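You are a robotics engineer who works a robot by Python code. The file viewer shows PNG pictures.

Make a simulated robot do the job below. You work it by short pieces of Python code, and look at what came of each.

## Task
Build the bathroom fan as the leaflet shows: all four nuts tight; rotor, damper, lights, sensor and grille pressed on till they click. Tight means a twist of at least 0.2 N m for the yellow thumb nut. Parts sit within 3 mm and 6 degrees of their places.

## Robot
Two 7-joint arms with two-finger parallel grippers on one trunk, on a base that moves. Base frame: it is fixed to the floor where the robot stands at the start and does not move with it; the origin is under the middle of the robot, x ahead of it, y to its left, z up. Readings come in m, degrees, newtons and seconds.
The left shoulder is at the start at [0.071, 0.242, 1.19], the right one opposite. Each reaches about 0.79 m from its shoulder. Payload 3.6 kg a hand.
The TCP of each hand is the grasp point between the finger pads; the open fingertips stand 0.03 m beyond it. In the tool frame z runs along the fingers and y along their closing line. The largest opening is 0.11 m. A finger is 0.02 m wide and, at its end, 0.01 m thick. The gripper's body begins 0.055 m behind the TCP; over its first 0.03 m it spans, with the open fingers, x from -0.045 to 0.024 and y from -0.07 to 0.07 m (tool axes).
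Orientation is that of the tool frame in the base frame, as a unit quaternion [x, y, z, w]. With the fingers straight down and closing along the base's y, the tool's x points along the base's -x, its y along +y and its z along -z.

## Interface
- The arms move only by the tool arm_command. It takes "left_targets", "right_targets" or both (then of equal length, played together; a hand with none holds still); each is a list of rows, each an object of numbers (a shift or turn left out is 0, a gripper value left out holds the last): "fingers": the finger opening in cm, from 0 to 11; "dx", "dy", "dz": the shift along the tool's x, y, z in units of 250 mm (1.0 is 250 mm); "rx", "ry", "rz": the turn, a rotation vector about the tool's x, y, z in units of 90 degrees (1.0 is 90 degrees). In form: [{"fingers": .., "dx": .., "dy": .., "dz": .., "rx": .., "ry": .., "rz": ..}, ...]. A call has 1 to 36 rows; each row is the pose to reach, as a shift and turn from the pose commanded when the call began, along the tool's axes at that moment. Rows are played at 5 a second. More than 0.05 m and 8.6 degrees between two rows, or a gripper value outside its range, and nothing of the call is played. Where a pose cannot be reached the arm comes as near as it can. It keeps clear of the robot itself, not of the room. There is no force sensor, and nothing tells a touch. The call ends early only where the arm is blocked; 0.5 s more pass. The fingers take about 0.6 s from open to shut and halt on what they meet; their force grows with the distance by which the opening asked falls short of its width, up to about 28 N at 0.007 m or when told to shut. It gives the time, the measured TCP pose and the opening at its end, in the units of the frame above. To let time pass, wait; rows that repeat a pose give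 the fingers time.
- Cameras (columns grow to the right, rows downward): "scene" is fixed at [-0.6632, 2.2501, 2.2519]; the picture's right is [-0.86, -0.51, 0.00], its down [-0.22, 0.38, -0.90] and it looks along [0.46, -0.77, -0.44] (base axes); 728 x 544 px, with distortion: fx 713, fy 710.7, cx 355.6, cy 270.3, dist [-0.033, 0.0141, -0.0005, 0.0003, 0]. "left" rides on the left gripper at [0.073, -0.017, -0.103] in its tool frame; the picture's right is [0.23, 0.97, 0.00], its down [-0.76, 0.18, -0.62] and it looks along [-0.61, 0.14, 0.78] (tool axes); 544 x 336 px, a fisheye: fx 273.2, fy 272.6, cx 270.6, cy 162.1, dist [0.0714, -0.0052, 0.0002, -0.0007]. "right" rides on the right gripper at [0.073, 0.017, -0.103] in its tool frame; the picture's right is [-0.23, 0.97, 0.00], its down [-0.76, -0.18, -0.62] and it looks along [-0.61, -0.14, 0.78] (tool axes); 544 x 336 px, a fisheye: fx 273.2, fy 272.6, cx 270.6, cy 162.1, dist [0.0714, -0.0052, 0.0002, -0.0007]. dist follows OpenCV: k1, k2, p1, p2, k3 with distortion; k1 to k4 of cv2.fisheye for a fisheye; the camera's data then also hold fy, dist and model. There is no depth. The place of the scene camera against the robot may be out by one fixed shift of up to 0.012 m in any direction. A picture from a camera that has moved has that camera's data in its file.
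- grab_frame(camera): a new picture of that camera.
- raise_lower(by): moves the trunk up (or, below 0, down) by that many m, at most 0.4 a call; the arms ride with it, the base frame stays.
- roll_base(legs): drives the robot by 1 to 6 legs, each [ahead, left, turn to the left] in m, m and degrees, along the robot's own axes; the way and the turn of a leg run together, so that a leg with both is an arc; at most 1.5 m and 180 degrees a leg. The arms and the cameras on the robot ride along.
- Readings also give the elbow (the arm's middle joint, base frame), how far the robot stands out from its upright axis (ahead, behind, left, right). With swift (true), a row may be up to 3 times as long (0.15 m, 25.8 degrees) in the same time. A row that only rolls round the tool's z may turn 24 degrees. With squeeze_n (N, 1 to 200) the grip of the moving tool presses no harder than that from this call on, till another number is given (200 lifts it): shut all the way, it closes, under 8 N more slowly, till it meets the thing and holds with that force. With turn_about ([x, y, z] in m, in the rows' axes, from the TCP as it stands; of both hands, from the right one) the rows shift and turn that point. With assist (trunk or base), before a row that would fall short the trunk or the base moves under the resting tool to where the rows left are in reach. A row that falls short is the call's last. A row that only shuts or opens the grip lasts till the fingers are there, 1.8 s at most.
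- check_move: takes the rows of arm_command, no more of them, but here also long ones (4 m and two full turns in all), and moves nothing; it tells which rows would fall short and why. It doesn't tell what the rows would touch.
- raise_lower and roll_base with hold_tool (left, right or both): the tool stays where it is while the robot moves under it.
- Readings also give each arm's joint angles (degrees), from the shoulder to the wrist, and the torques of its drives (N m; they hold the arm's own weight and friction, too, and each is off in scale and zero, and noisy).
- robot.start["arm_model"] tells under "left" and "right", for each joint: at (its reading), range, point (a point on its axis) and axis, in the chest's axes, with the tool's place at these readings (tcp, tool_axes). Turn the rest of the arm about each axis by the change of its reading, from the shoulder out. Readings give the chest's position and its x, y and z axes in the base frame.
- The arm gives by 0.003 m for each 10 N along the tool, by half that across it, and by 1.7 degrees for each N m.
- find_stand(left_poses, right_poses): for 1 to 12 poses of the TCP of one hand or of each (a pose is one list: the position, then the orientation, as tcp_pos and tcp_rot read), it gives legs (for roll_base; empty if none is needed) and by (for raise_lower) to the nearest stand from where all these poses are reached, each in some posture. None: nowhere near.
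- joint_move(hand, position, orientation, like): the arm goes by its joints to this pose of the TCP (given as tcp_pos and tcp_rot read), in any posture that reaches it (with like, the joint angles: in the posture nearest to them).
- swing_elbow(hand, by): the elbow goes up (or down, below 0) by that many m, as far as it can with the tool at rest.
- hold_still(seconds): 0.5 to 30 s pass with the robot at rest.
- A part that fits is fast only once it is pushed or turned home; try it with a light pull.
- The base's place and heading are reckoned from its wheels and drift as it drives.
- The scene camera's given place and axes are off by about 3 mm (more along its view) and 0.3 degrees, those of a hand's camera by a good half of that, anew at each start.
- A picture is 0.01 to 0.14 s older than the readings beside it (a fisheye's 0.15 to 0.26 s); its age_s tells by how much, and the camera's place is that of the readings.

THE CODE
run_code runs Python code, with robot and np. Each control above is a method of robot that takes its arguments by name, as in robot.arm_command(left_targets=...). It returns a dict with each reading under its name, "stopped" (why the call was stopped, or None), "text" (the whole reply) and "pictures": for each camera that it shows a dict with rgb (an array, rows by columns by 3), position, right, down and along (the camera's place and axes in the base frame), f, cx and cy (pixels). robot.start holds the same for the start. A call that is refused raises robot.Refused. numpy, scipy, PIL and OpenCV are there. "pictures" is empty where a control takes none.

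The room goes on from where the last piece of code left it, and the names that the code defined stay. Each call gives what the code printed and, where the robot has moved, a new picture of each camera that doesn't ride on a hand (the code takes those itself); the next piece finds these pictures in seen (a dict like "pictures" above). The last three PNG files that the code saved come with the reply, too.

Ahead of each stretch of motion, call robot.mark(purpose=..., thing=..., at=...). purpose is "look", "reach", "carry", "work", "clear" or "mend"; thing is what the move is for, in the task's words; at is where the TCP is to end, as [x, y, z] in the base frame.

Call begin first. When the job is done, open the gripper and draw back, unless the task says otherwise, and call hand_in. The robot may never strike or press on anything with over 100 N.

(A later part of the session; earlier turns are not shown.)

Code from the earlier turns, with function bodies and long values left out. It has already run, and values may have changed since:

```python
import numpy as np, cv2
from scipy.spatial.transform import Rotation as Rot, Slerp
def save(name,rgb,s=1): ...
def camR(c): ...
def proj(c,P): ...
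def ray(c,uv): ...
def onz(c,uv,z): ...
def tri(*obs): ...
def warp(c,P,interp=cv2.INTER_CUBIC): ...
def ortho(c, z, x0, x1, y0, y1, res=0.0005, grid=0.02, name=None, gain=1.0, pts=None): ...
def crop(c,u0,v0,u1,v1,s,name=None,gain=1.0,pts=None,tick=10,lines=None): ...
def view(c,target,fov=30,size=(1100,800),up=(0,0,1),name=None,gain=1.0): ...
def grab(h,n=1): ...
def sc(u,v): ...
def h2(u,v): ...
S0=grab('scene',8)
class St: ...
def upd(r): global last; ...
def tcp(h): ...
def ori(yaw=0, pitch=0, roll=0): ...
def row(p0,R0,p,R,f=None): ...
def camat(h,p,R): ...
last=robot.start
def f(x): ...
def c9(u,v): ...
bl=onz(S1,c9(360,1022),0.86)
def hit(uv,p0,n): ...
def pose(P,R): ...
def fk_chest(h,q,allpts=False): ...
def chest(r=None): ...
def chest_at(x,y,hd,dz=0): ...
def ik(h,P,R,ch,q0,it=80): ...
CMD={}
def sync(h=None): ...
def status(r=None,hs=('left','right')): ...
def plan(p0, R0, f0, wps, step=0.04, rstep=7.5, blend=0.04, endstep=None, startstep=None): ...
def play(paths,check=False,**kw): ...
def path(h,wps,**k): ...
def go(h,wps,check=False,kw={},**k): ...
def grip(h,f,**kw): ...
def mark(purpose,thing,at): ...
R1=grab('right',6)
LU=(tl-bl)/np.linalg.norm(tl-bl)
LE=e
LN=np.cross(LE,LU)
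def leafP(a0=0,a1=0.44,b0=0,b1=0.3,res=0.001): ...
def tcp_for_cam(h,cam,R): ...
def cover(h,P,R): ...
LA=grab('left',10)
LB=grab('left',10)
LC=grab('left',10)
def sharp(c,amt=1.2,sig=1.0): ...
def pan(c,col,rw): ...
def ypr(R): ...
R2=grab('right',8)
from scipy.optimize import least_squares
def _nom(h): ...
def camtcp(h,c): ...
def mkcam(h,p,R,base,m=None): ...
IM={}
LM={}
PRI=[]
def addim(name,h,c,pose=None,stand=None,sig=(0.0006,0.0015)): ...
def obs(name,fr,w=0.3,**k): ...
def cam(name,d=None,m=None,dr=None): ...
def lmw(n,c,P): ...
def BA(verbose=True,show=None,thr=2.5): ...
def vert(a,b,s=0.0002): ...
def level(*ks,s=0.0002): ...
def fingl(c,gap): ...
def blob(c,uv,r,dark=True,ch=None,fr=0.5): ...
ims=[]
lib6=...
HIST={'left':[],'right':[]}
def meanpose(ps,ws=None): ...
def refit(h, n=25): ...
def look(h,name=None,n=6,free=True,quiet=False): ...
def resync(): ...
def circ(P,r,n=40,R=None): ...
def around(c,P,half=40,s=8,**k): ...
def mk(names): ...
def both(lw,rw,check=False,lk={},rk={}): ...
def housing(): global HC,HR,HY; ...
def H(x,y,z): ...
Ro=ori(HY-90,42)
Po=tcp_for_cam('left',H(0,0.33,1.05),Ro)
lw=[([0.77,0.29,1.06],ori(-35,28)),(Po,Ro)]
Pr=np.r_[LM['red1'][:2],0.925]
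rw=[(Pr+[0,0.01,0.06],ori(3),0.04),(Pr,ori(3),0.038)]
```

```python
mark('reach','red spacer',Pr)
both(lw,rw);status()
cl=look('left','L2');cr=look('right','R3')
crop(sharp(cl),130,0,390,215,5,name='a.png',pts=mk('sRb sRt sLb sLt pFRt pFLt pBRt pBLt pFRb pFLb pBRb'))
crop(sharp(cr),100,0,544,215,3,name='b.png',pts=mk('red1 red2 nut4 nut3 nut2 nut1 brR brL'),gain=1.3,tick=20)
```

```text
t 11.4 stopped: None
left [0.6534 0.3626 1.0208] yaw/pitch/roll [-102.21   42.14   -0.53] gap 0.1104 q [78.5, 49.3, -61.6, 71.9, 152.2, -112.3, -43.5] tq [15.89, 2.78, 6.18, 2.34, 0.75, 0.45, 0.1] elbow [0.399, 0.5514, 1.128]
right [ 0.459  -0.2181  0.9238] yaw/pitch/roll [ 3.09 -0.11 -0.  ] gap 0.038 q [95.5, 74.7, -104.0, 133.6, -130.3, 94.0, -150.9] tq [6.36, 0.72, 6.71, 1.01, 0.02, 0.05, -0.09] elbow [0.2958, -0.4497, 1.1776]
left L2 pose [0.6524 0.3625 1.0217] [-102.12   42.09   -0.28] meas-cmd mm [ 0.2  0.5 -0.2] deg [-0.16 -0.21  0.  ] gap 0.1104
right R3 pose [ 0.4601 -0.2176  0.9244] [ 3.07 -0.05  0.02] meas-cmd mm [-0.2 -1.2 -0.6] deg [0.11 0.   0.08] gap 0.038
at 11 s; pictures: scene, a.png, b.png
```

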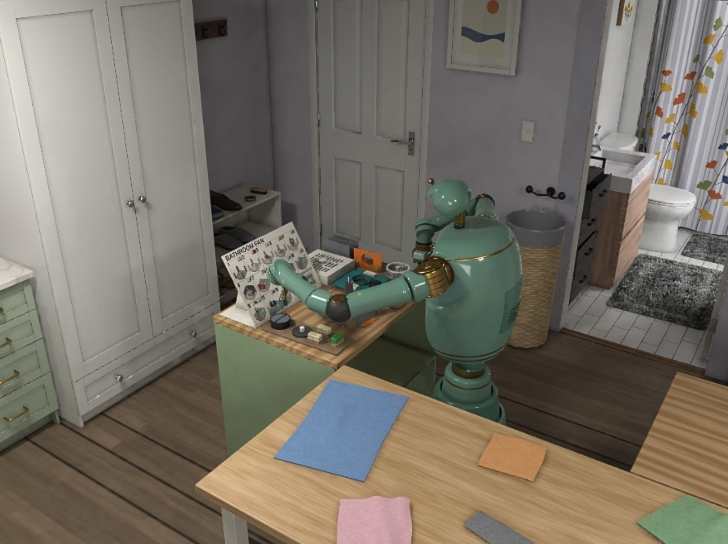

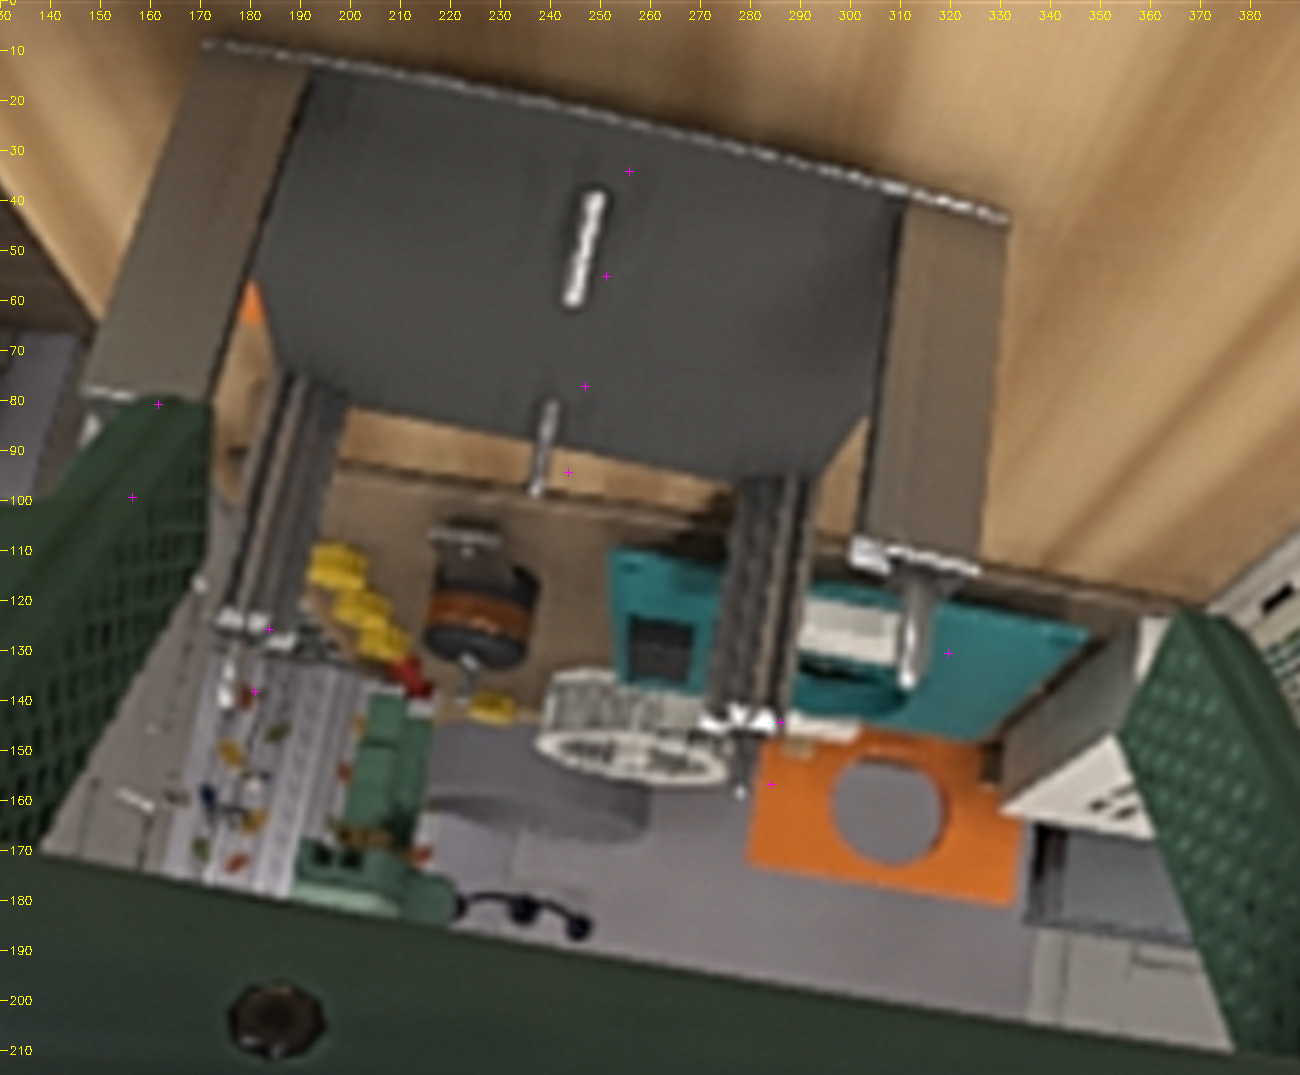

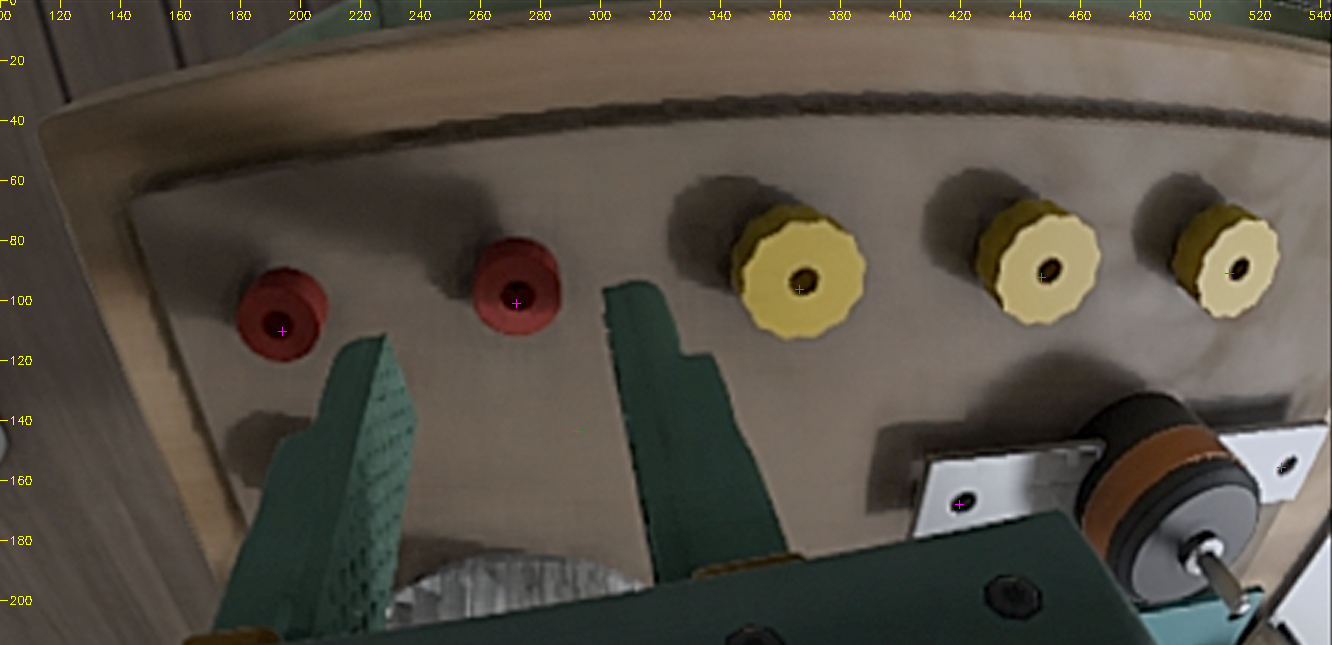

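```python
S3=grab('scene',10)
a=crop(sharp(S0),305,250,440,345,7);b=crop(sharp(S3),305,250,440,345,7)
save('a.png',np.vstack([a,b]))
cl2=grab('left',6);print(cl2['age_s'],np.abs(cl2['rgb'].astype(int)-cl['rgb']).mean(),cl2['position'],cl['position'])
crop(sharp(cl),180,90,360,190,7,name='b.png',pts=mk('nut4 nut3 nut2 nut1 red1 red2 brL brR shaft hub dFL dBL dR dL wL1 wL2'))
print(proj(cl,LM['nut4']),onz(cl,(228,142),0.87))
```

```text
0.234 3.7352412319094306 [0.6604 0.4873 1.0499] [0.6621 0.4868 1.0508]
[226.4863 136.3074] [ 0.4746 -0.3037  0.87  ]
at 11 s; pictures: a.png, b.png
```

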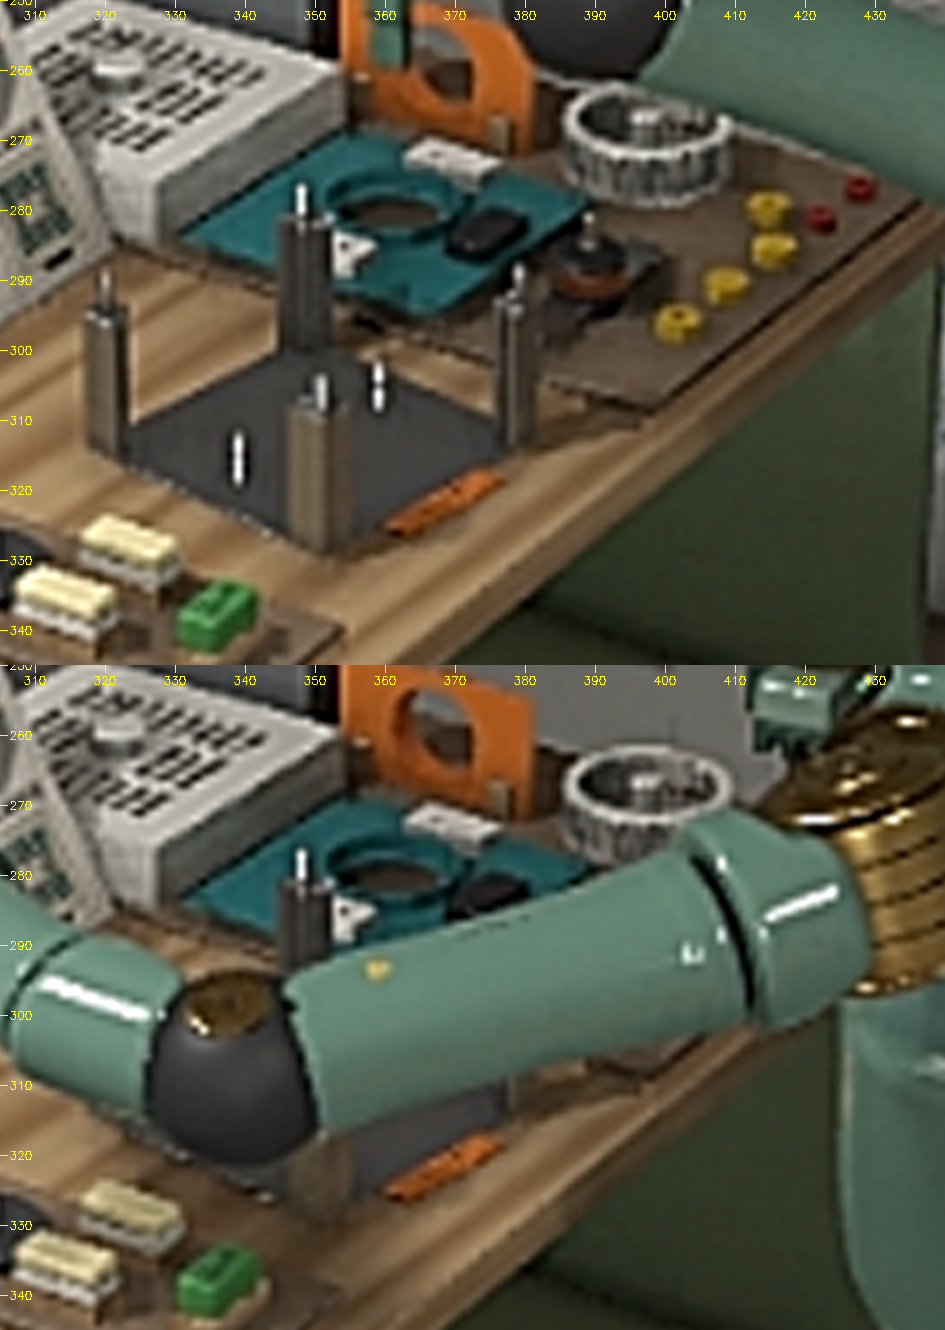

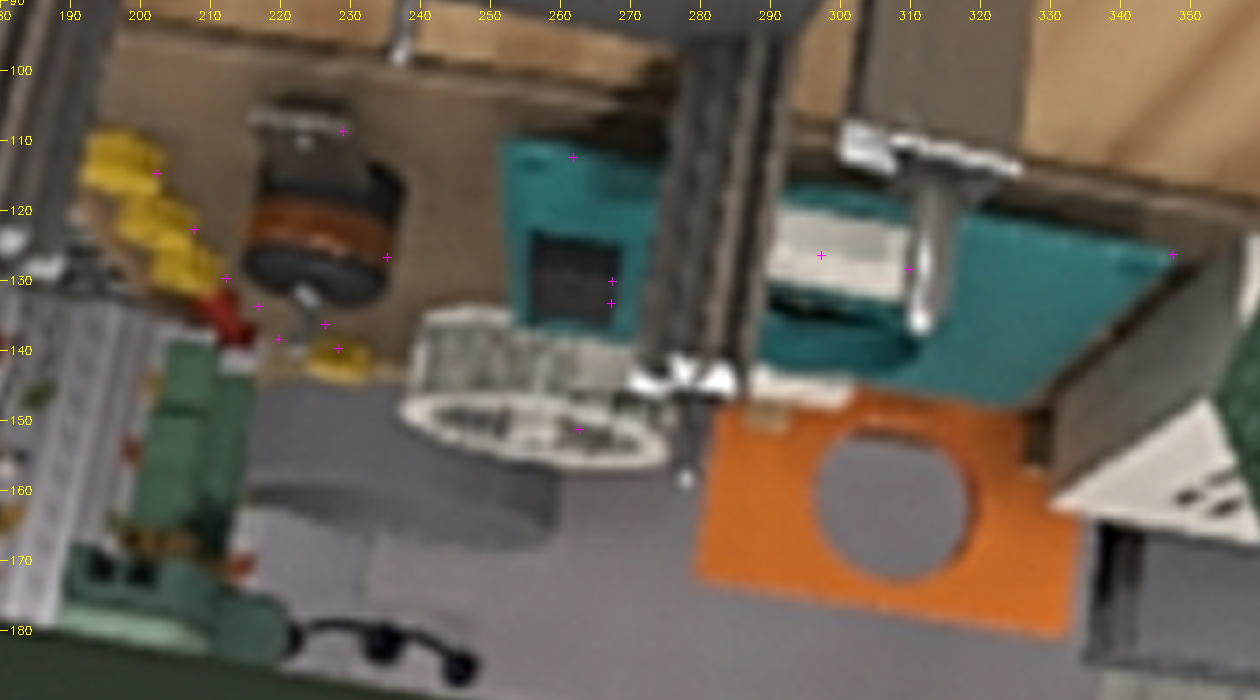

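```python
a=crop(sharp(R1),110,30,230,110,6,gain=1.3);b=crop(sharp(R2),110,30,230,110,6,gain=1.3)
save('a.png',np.hstack([a,b]))
cr2=look('right',None,n=10)
crop(sharp(cr2),160,70,330,215,7,name='b.png',gain=1.6,lines=[circ([0.49,-0.26,0.876],0.014)])
cl=look('left','L2',n=10)
c=dict(cl);L=fingl(cr2,0.038)
crop(sharp(cl),180,120,260,190,12,name='c.png',lines=L,gain=1.2)
r=robot.grab_frame(camera='left');print(r['text'],r['taken'])
for h in('left','right'):
    cp,cR=chest();P,T=fk_chest(h,last[h+'_joint angles']);print(h,cp+cR@P,ypr(Rot.from_matrix(cR@T)),tcp(h)[0],ypr(tcp(h)[1]))
print(last['text'])
```

```text
right None pose [ 0.4601 -0.2176  0.9244] [ 3.07 -0.05  0.02] meas-cmd mm [-0.2 -1.2 -0.6] deg [0.11 0.   0.08] gap 0.038
left L2 pose [0.6524 0.3625 1.0217] [-102.12   42.09   -0.28] meas-cmd mm [ 0.2  0.5 -0.2] deg [-0.16 -0.21  0.  ] gap 0.1104
taken 
left [0.6524 0.3615 1.0198] [-102.28   42.08   -0.35] [0.6534 0.3626 1.0208] [-102.21   42.14   -0.53]
right [ 0.4596 -0.2186  0.9242] [ 3.11 -0.02 -0.  ] [ 0.459  -0.2181  0.9238] [ 3.09 -0.11 -0.  ]
time: 11.4
left_tcp_pos: [0.6534, 0.3626, 1.0208]
left_tcp_rot: [0.725, 0.587, -0.277, 0.229]
left_finger_gap: 0.1104
left_joint angles: [78.5, 49.3, -61.6, 71.9, 152.2, -112.3, -43.5]
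left_joint torques: [15.89, 2.78, 6.18, 2.34, 0.75, 0.45, 0.1]
left_elbow: [0.399, 0.5514, 1.128]
right_tcp_pos: [0.459, -0.2181, 0.9238]
right_tcp_rot: [-0.027, 1.0, 0.0, -0.001]
right_finger_gap: 0.038
right_joint angles: [95.5, 74.7, -104.0, 133.6, -130.3, 94.0, -150.9]
right_joint torques: [6.36, 0.72, 6.71, 1.01, 0.02, 0.05, -0.09]
right_elbow: [0.2958, -0.4497, 1.1776]
left joints allow a turn about the tool's z of: [170.0, -230.0]
right joints allow a turn about the tool's z of: [330.0, -20.0]
trunk travel left (down, up): [-0.306, 0.457]
robot x, y, heading: [0.112, 0.0873, 0.3]
stands out: [0.628, 0.317, 0.534, 0.602]
chest position: [0.1656, 0.0858, 1.192]
chest axes: [[0.9898, 0.0036, -0.1427], [-0.0037, 1.0, 0.0], [0.1427, 0.0006, 0.9898]]
at 11 s; pictures: a.png, b.png, c.png
```

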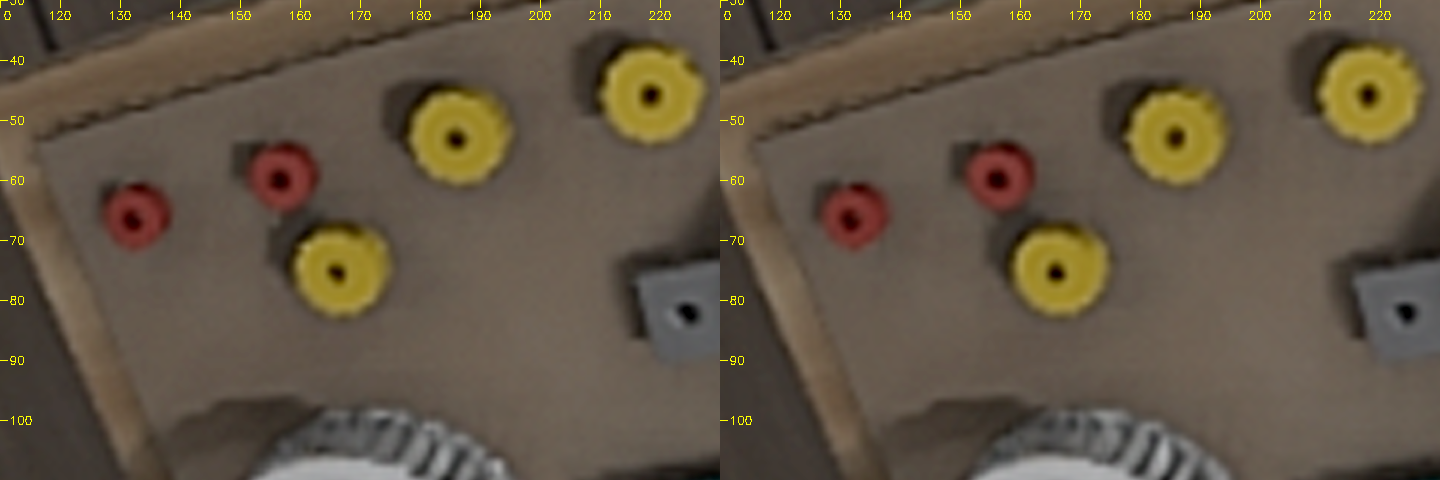

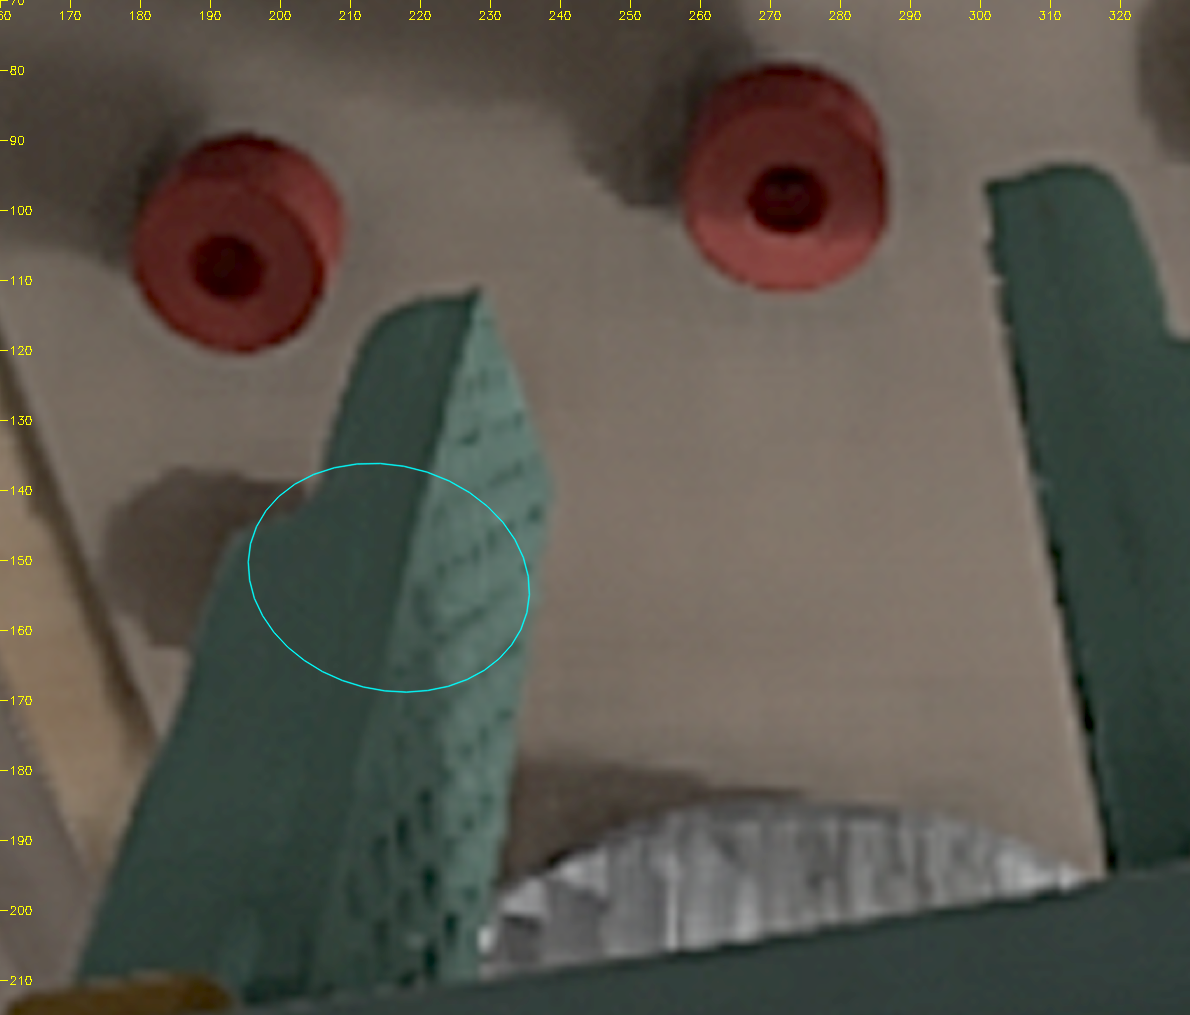

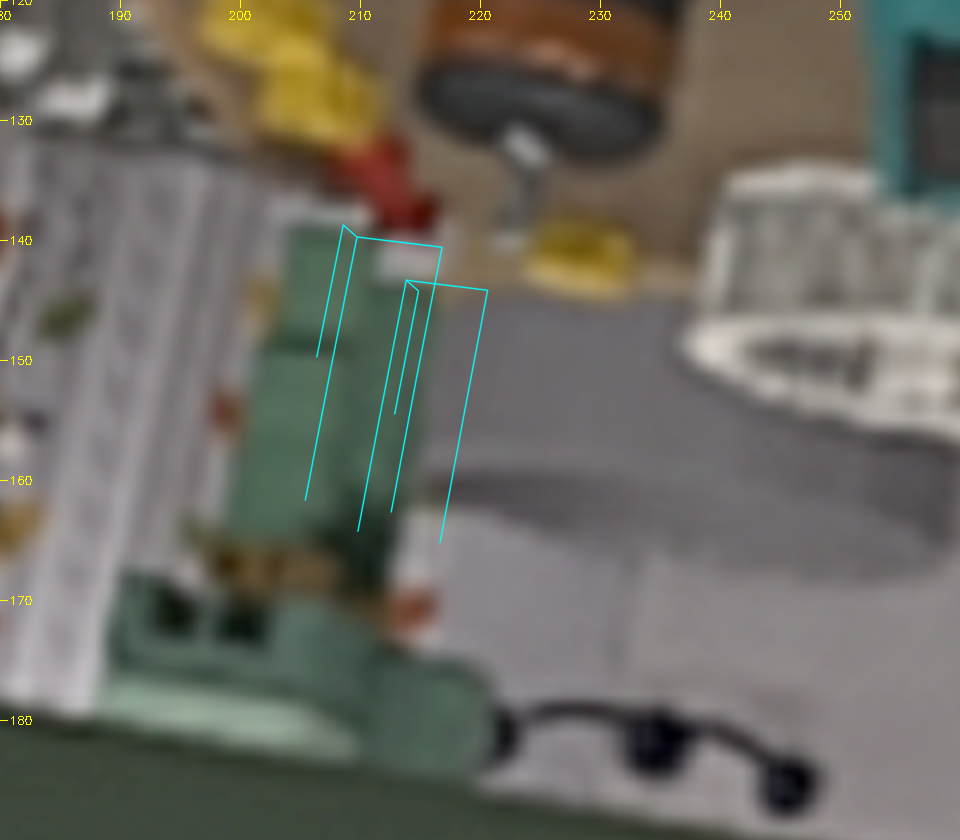

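```python
upd(robot.hold_still(seconds=0.5));status()
cl3=look('left','L2');cr3=look('right','R3')
for a,b in((cl,cl3),(cr2,cr3)):
    print(cv2.phaseCorrelate(a['rgb'][:130,180:350].mean(2),b['rgb'][:130,180:350].mean(2)))
crop(sharp(cl3),130,0,390,215,5,name='a.png',pts=mk('sRb sRt sLb sLt pFRt pFLt pBRt pBLt pFRb pFLb pBRb'))
```

```text
t 11.9 stopped: None
left [0.6534 0.3625 1.021 ] yaw/pitch/roll [-102.09   42.09   -0.21] gap 0.1104 q [78.6, 49.3, -61.7, 71.9, 152.2, -112.3, -43.3] tq [16.04, 1.94, 6.25, 2.31, 0.69, 0.41, 0.1] elbow [0.3994, 0.5479, 1.1262]
right [ 0.459  -0.2182  0.9238] yaw/pitch/roll [ 3.09 -0.11 -0.  ] gap 0.038 q [95.5, 74.7, -104.0, 133.6, -130.3, 94.0, -150.9] tq [6.29, 0.89, 6.66, 1.04, 0.05, 0.05, -0.06] elbow [0.2958, -0.4497, 1.1776]
left L2 pose [0.6526 0.3623 1.0216] [-102.06   42.07   -0.17] meas-cmd mm [ 0.4  0.2 -0.2] deg [-0.05 -0.04  0.  ] gap 0.1104
right R3 pose [ 0.46   -0.2179  0.9242] [ 3.08 -0.06  0.02] meas-cmd mm [-0.1 -0.9 -0.4] deg [ 0.1  -0.    0.06] gap 0.038
((0.5302589214888229, 0.27520101022692245), 0.2780950595096206)
((0.02255956782074975, 0.5263472358380028), 0.9616849083561341)
at 12 s; pictures: scene, a.png
```

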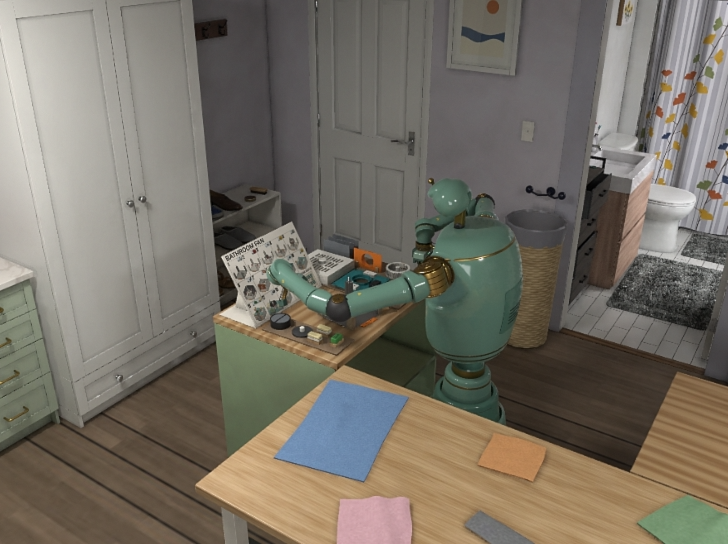

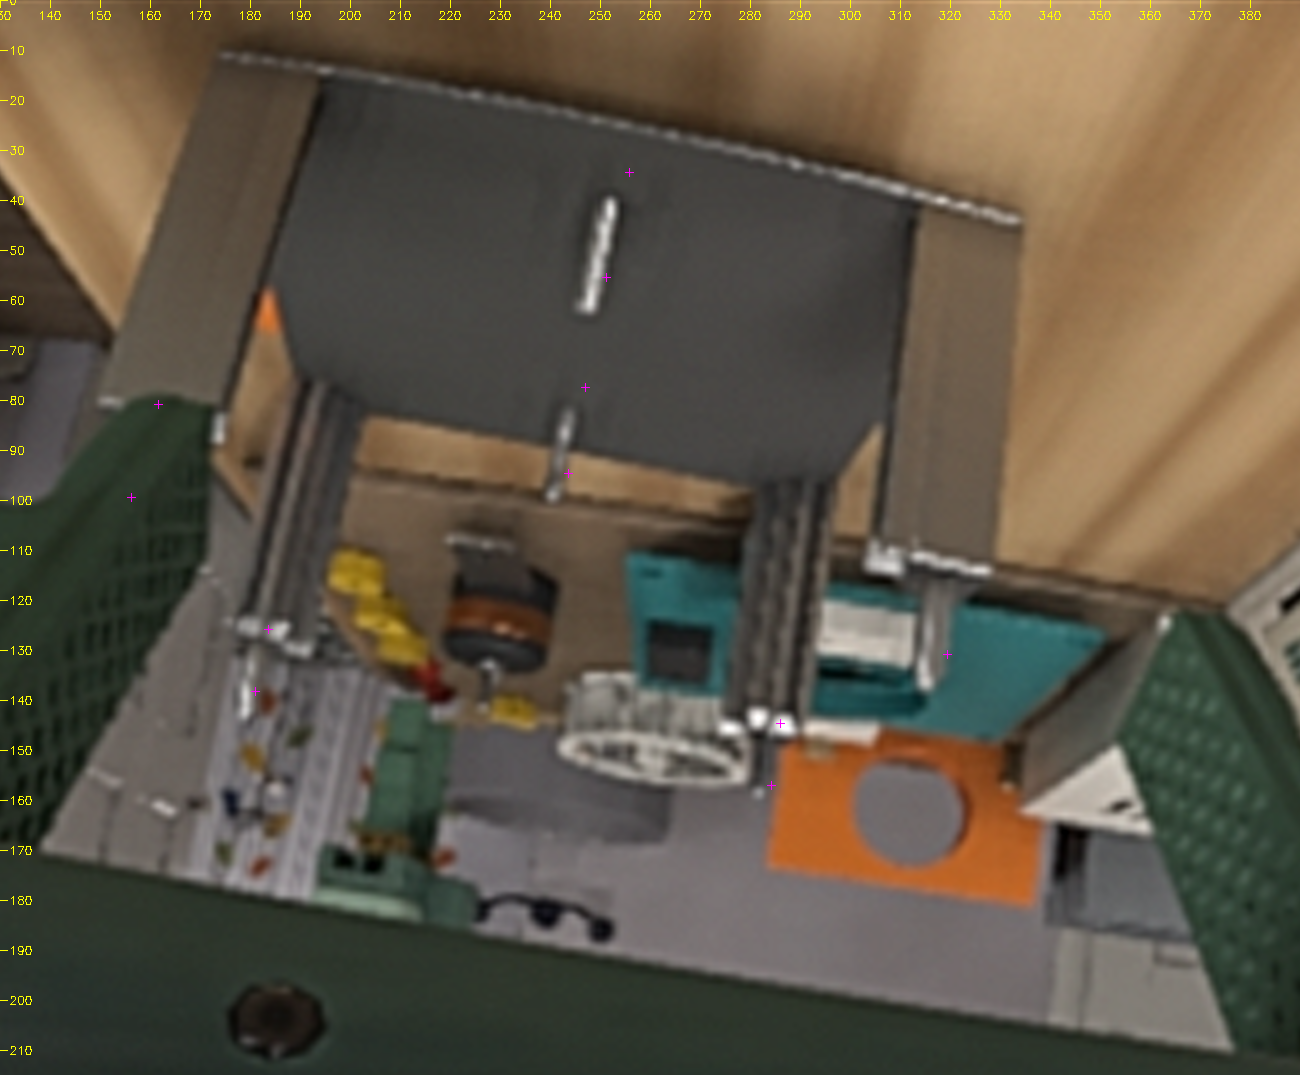

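```python
def tiles(c,names,half=14,s=10,cols=5,name='a.png',gain=1.0,off=(0,0)):
    global TF
    ims=[];TF={}
    for i,k in enumerate(names):
        u,v=proj(c,LM[k])+np.array(off);u0=int(round(u))-half;v0=int(round(v))-half
        im=crop(sharp(c,0.7),u0,v0,u0+2*half,v0+2*half,s,gain=gain,pts=[LM[k]],tick=0);cv2.putText(im,k,(3,14),0,0.5,(255,255,0),1);cv2.rectangle(im,(0,0),(im.shape[1],im.shape[0]),(255,255,255),1)
        ims.append(im);TF[k]=(u0-(i%cols)*2*half,v0-(i//cols)*2*half,s)
    while len(ims)%cols: ims.append(ims[0]*0)
    save(name,np.vstack([np.hstack(ims[i:i+cols]) for i in range(0,len(ims),cols)]))
    return TF
def tobs(name,tf,w=0.4,**k):
    for n,uv in k.items(): obs(name,tf[n],w=w,**{n:uv})
tl2=tiles(cl3,'sLb sLt sRb sRt pFRt pBRt pBLt shaft dFL dBL'.split(),off=(-2,3),gain=1.2)
for k in 'red1 red2 nut3 nut2 nut1 brR brL'.split():
    uv=blob(cr3,proj(cr3,LM[k])+[0,-2],8.5,ch=[1,0.5,0]);IM['R3']['obs'][k]=(uv,0.4);print(k,uv,proj(cr3,LM[k]))
crop(sharp(cr3),170,60,544,215,3.6,name='b.png',pts=[v[0] for v in IM['R3']['obs'].values()],gain=1.3,tick=20)
```

```text
red1 [272.5681  97.9909] [272.2885 100.907 ]
red2 [192.6493 108.0957] [194.1452 110.4494]
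nut3 [367.9299  93.6411] [366.7166  96.5573]
nut2 [449.7289  90.1319] [447.3333  92.4246]
nut1 [513.1128  89.5847] [510.0566  91.2552]
brR [421.1205 167.5885] [420.0691 168.1591]
brL [529.2924 155.251 ] [527.1451 155.8038]
at 12 s; pictures: a.png, b.png
```

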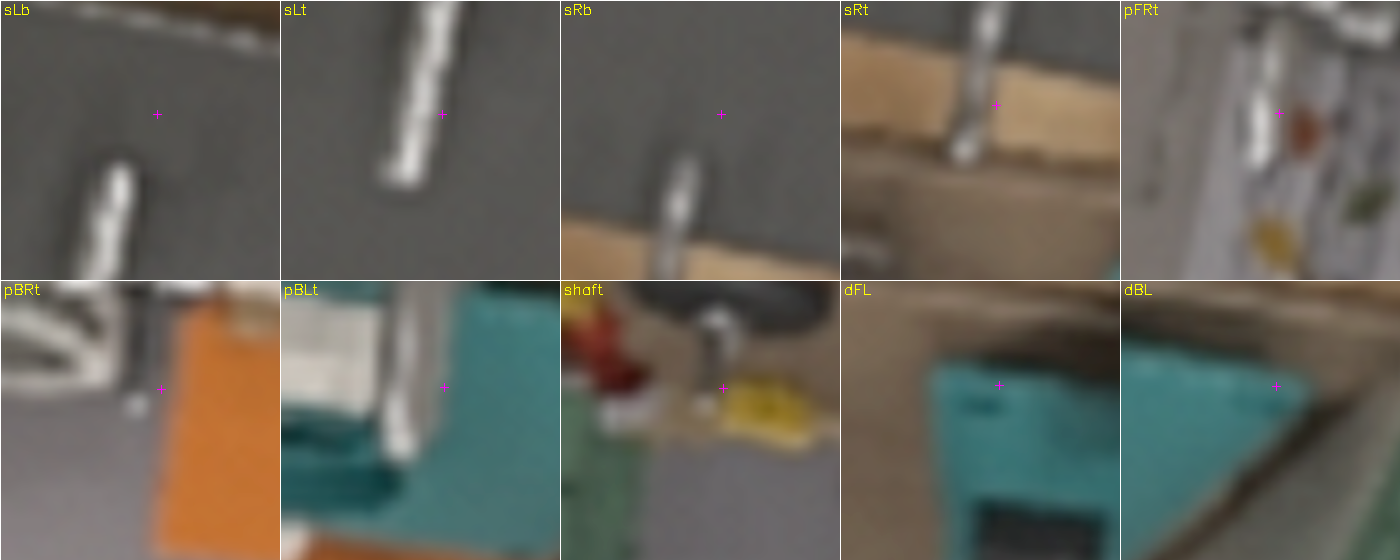

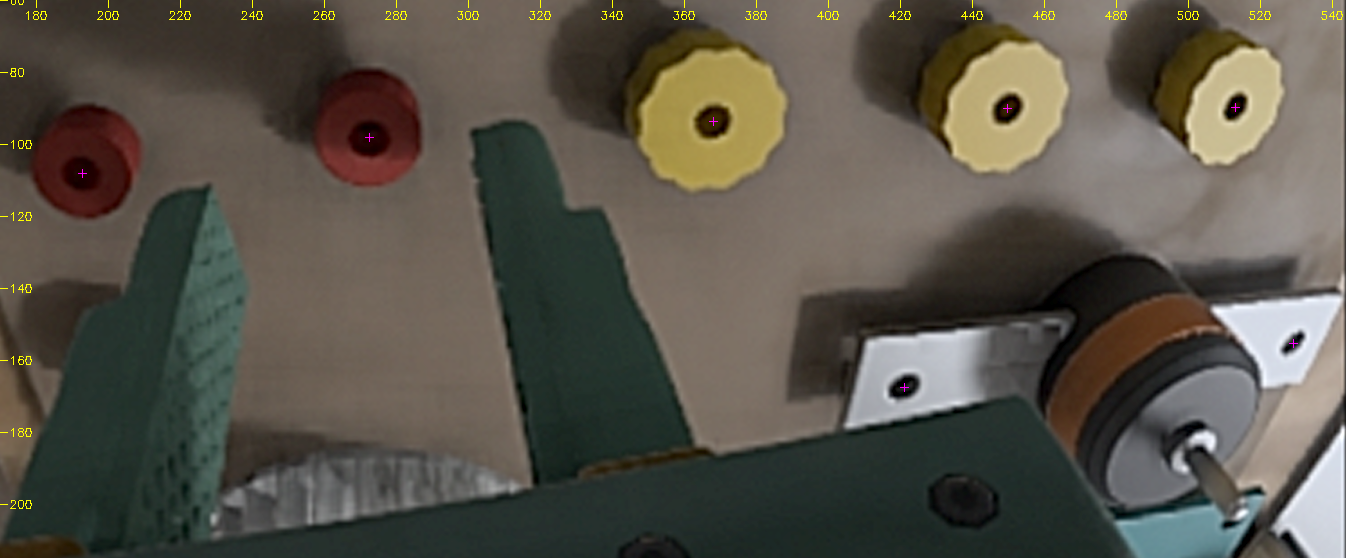

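```python
tobs('L2',tl2,w=0.5,sLb=(118,172),sLt=(403,180),sRb=(686,162),sRt=(966,155),pFRt=(1260,165),pBRt=(138,408),pBLt=(407,458),shaft=(708,404),dFL=(981,404))
obs('R3',(170,60,3.6),w=1,shaft=(1236,514))
BA(show=['s','p','red','nut','br','dF'])
c=cam('R3')
L=[]
for k in('red1','red2'): L+=[circ(LM[k],0.009),circ(LM[k],0.0033),circ(LM[k]-[0,0,0.010],0.009)]
k='nut3';L+=[circ(LM[k],0.014),circ(LM[k],0.0028),circ(LM[k]-[0,0,0.014],0.014)]
crop(sharp(c),170,55,400,130,6,name='b.png',lines=L,gain=1.4,tick=20)
```

```text
chi2 143.9 dof 173
left [-0.72  1.13 -1.93] [ 0.1  -0.01  0.05] sd [0.33 0.22 0.38]
right [-1.17  0.74  1.77] [-0.13  0.06 -0.08] sd [0.32 0.25 0.38]
scene [-0.4  -4.74 -8.11] [ 0.19  0.14 -0.16] sd [9.   8.75 8.97]
drift 0 [ 1.44 -0.4 ] 0.01
  outlier L2 pBRt [-0.28  1.68]
  outlier L2 pBLt [-0.33 -1.37]
nut4 [ 0.488  -0.2061  0.88  ] [0.7 0.7 0.8]
brR [ 0.5281 -0.1109  0.8783] [0.6 0.5 0.7]
brL [0.5352 0.0048 0.8783] [0.6 0.6 0.7]
shaft [ 0.5317 -0.053   0.925 ] [0.7 0.7 0.8]
dFR [ 0.5895 -0.1469  0.8812] [0.7 0.7 0.9]
dFL [0.5994 0.0139 0.8812] [0.6 0.6 0.8]
sRb [0.5779 0.1062 0.863 ] [0.6 0.7 0.8]
sRt [0.578  0.1062 0.8927] [0.6 0.7 0.7]
sLb [0.602  0.2192 0.863 ] [0.5 0.6 0.8]
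sLt [0.602  0.2191 0.8927] [0.5 0.6 0.7]
pBLt [0.6859 0.224  0.9711] [0.6 0.7 0.6]
red2 [ 0.4551 -0.2647  0.874 ] [0.8 0.8 1.5]
red1 [ 0.4578 -0.2142  0.874 ] [0.8 0.6 1.5]
nut3 [ 0.4607 -0.1572  0.88  ] [0.6 0.5 0.8]
nut2 [ 0.464  -0.1012  0.88  ] [0.5 0.5 0.8]
nut1 [ 0.4672 -0.0453  0.88  ] [0.6 0.6 0.7]
pBRt [0.6517 0.0682 0.9707] [0.6 0.7 0.7]
pBRb [0.6518 0.0682 0.9502] [0.6 0.7 1. ]
pFRb [0.4938 0.0997 0.9502] [0.6 0.7 1. ]
pFRt [0.4939 0.0997 0.971 ] [0.6 0.7 0.6]
pFLb [0.5275 0.2574 0.9502] [0.8 0.9 1. ]
pFLt [0.5275 0.2574 0.9709] [0.8 0.9 0.7]
at 12 s; pictures: b.png
```

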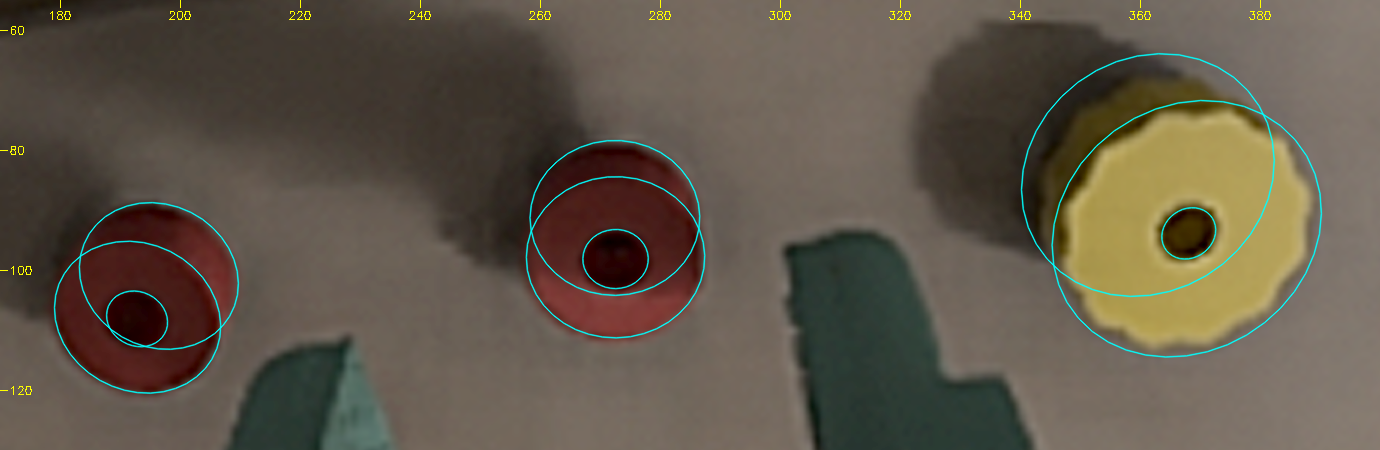

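```python
LM['matc']=onz(cam('R3'),(143,67),0.866)
ims=[]
for n in('R0','R1','R3'):
    c=cam(n);ims.append(around(sharp(c),LM['matc'],half=16,s=12,gain=1.6,pts=[LM['matc']],tick=0))
save('a.png',np.hstack(ims))
c=cam('R3');L=[]
for k in('nut3','nut2','nut1'): L+=[circ(LM[k],0.013),circ(LM[k]-[0,0,0.012],0.013)]
crop(sharp(c),335,55,535,120,7,name='b.png',lines=L,gain=1.4,tick=20)
```

```text
frame (164, 80, 12)
frame (99, 37, 12)
frame (126, 51, 12)
at 12 s; pictures: a.png, b.png
```

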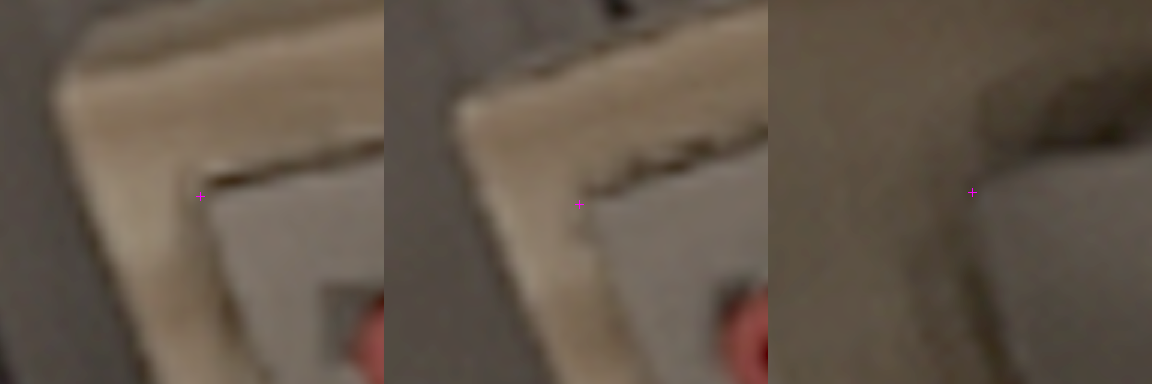

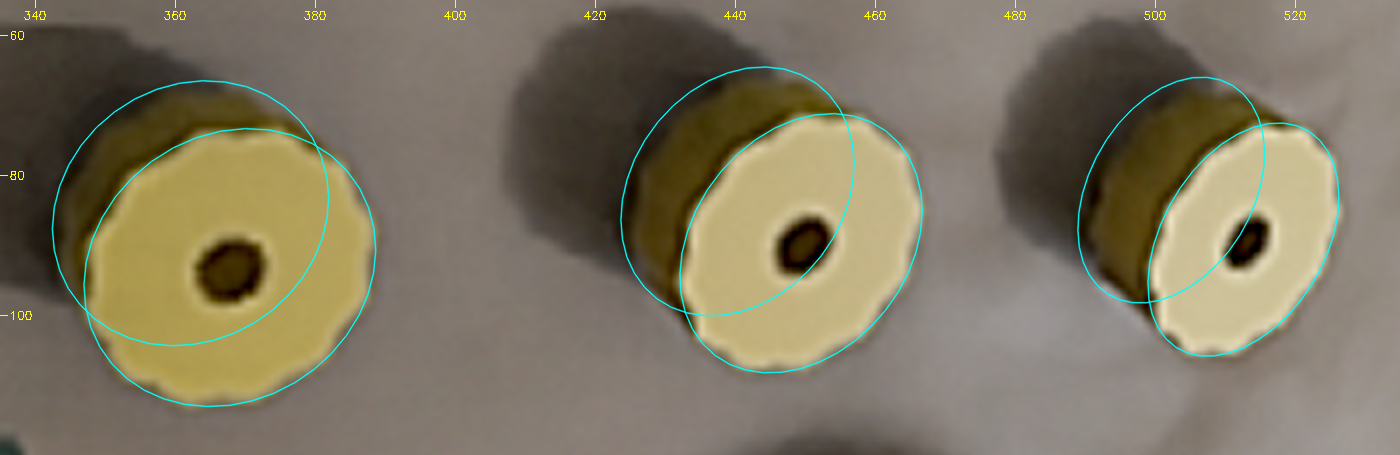

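```python
def settle(t=0.5): upd(robot.hold_still(seconds=t))
def poserr(name):
    I=IM[name];c=cam(name);return c['tp']-CMD[I['h']][0]
print(poserr('R3'))
P=np.r_[LM['red1'][:2],0.8972]-poserr('R3')*[1,1,0]
mark('reach','red spacer',P)
go('right',[(P,ori(3),0.032)],step=0.02)
grip('right',0.011)
status(hs=['right'])
settle();c=look('right','R4')
around(sharp(c),LM['red1'],half=(70,50),s=8,name='a.png',gain=1.5,lines=[circ(LM['red1'],0.009),circ(LM['red1'],0.0033)]+fingl(c,0.018));
```

```text
[ 0.0006  0.0001 -0.0002]
t 13.6 stopped: None
right [ 0.4572 -0.2134  0.8981] yaw/pitch/roll [ 3.09 -0.11 -0.  ] gap 0.0171 q [91.4, 73.0, -105.4, 132.6, -133.1, 90.1, -147.6] tq [5.94, 0.73, 6.2, 1.01, -0.01, -0.08, -0.1] elbow [0.3009, -0.4432, 1.1688]
right R4 pose [ 0.4574 -0.2138  0.8975] [ 3.05 -0.09  0.  ] meas-cmd mm [0.2 0.6 0.4] deg [-0.02  0.13  0.06] gap 0.0171
frame (197, 76, 8)
at 14 s; pictures: scene, a.png
```

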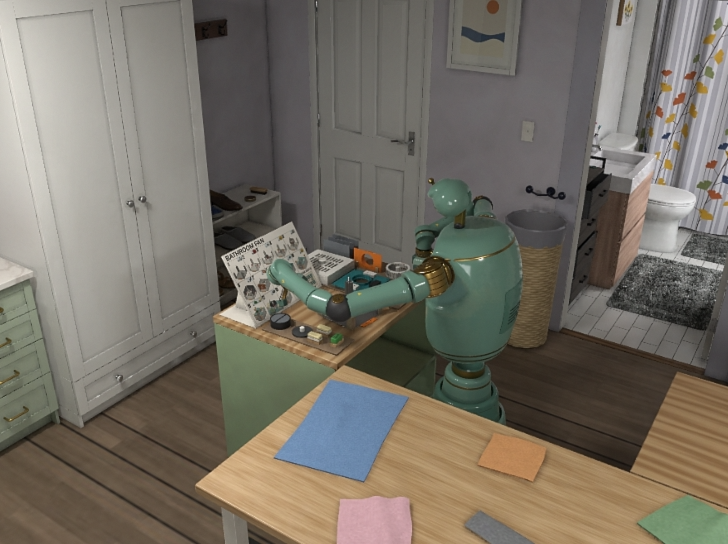

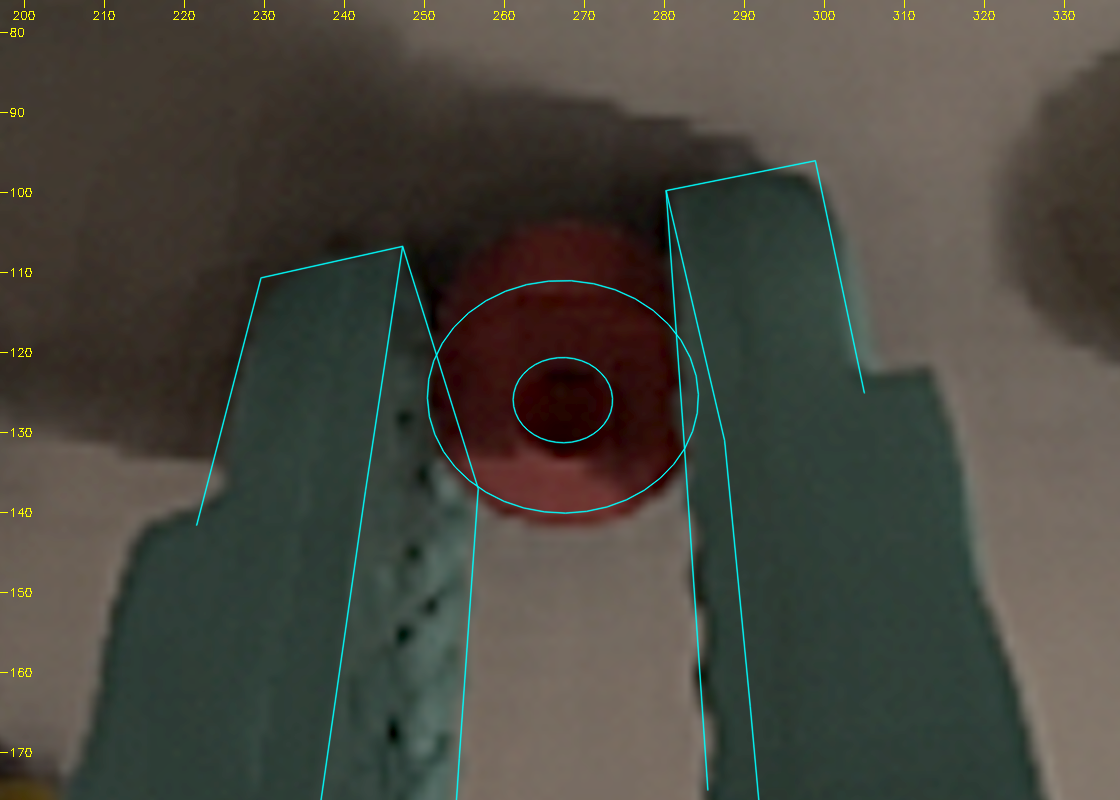

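```python
housing()
p0=CMD['right'][0].copy();Rs=ori(HY-38)
Ph=LM['sRt']+[0,0,0.0375]
wp=[(p0+[0,0.01,0.07],),(H(-0.005,-0.17,1.0),ori(HY-25)),(Ph+[0,0,0.05],Rs),(Ph,Rs)]
t=go('right',wp,check=True)
if 'every row' in t:
    mark('carry','red spacer',Ph)
    go('right',wp);settle();status(hs=['right'])
    c=look('right','R5');cl=look('left','L3')
    around(sharp(c),LM['sRt'],half=(70,50),s=8,name='a.png',gain=1.5,pts=mk('sRt sRb'),lines=fingl(c,0.018));
    around(sharp(cl),LM['sRt'],half=(35,30),s=14,name='b.png',gain=1.3,pts=mk('sRt sRb'),lines=fingl(c,0.018));
    save('c.png',c['rgb'],2)
```

```text
housing [0.5897 0.1623 0.    ] -11.896109429757123 0.16143566716866145 0.16035154610929356
every row is in reach
t 17.7 stopped: None
right [0.577  0.1069 0.9318] yaw/pitch/roll [-49.9  -0.   -0. ] gap 0.0171 q [89.7, 8.4, -91.9, 87.0, -131.0, 104.4, -83.8] tq [12.05, 0.06, 8.03, 0.79, 0.04, 0.03, -0.09] elbow [0.4962, -0.1704, 1.1453]
right R5 pose [0.5775 0.1062 0.9312] [-49.87  -0.03  -0.01] meas-cmd mm [-0.4 -0.1  1. ] deg [-0.01  0.04  0.02] gap 0.0171
left L3 pose [0.6527 0.3625 1.0215] [-102.06   42.07   -0.17] meas-cmd mm [ 0.4  0.3 -0.2] deg [-0.04 -0.03  0.02] gap 0.1104
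frame (198, 62, 8)
frame (205, 68, 14)
at 18 s; pictures: scene, a.png, b.png, c.png
```

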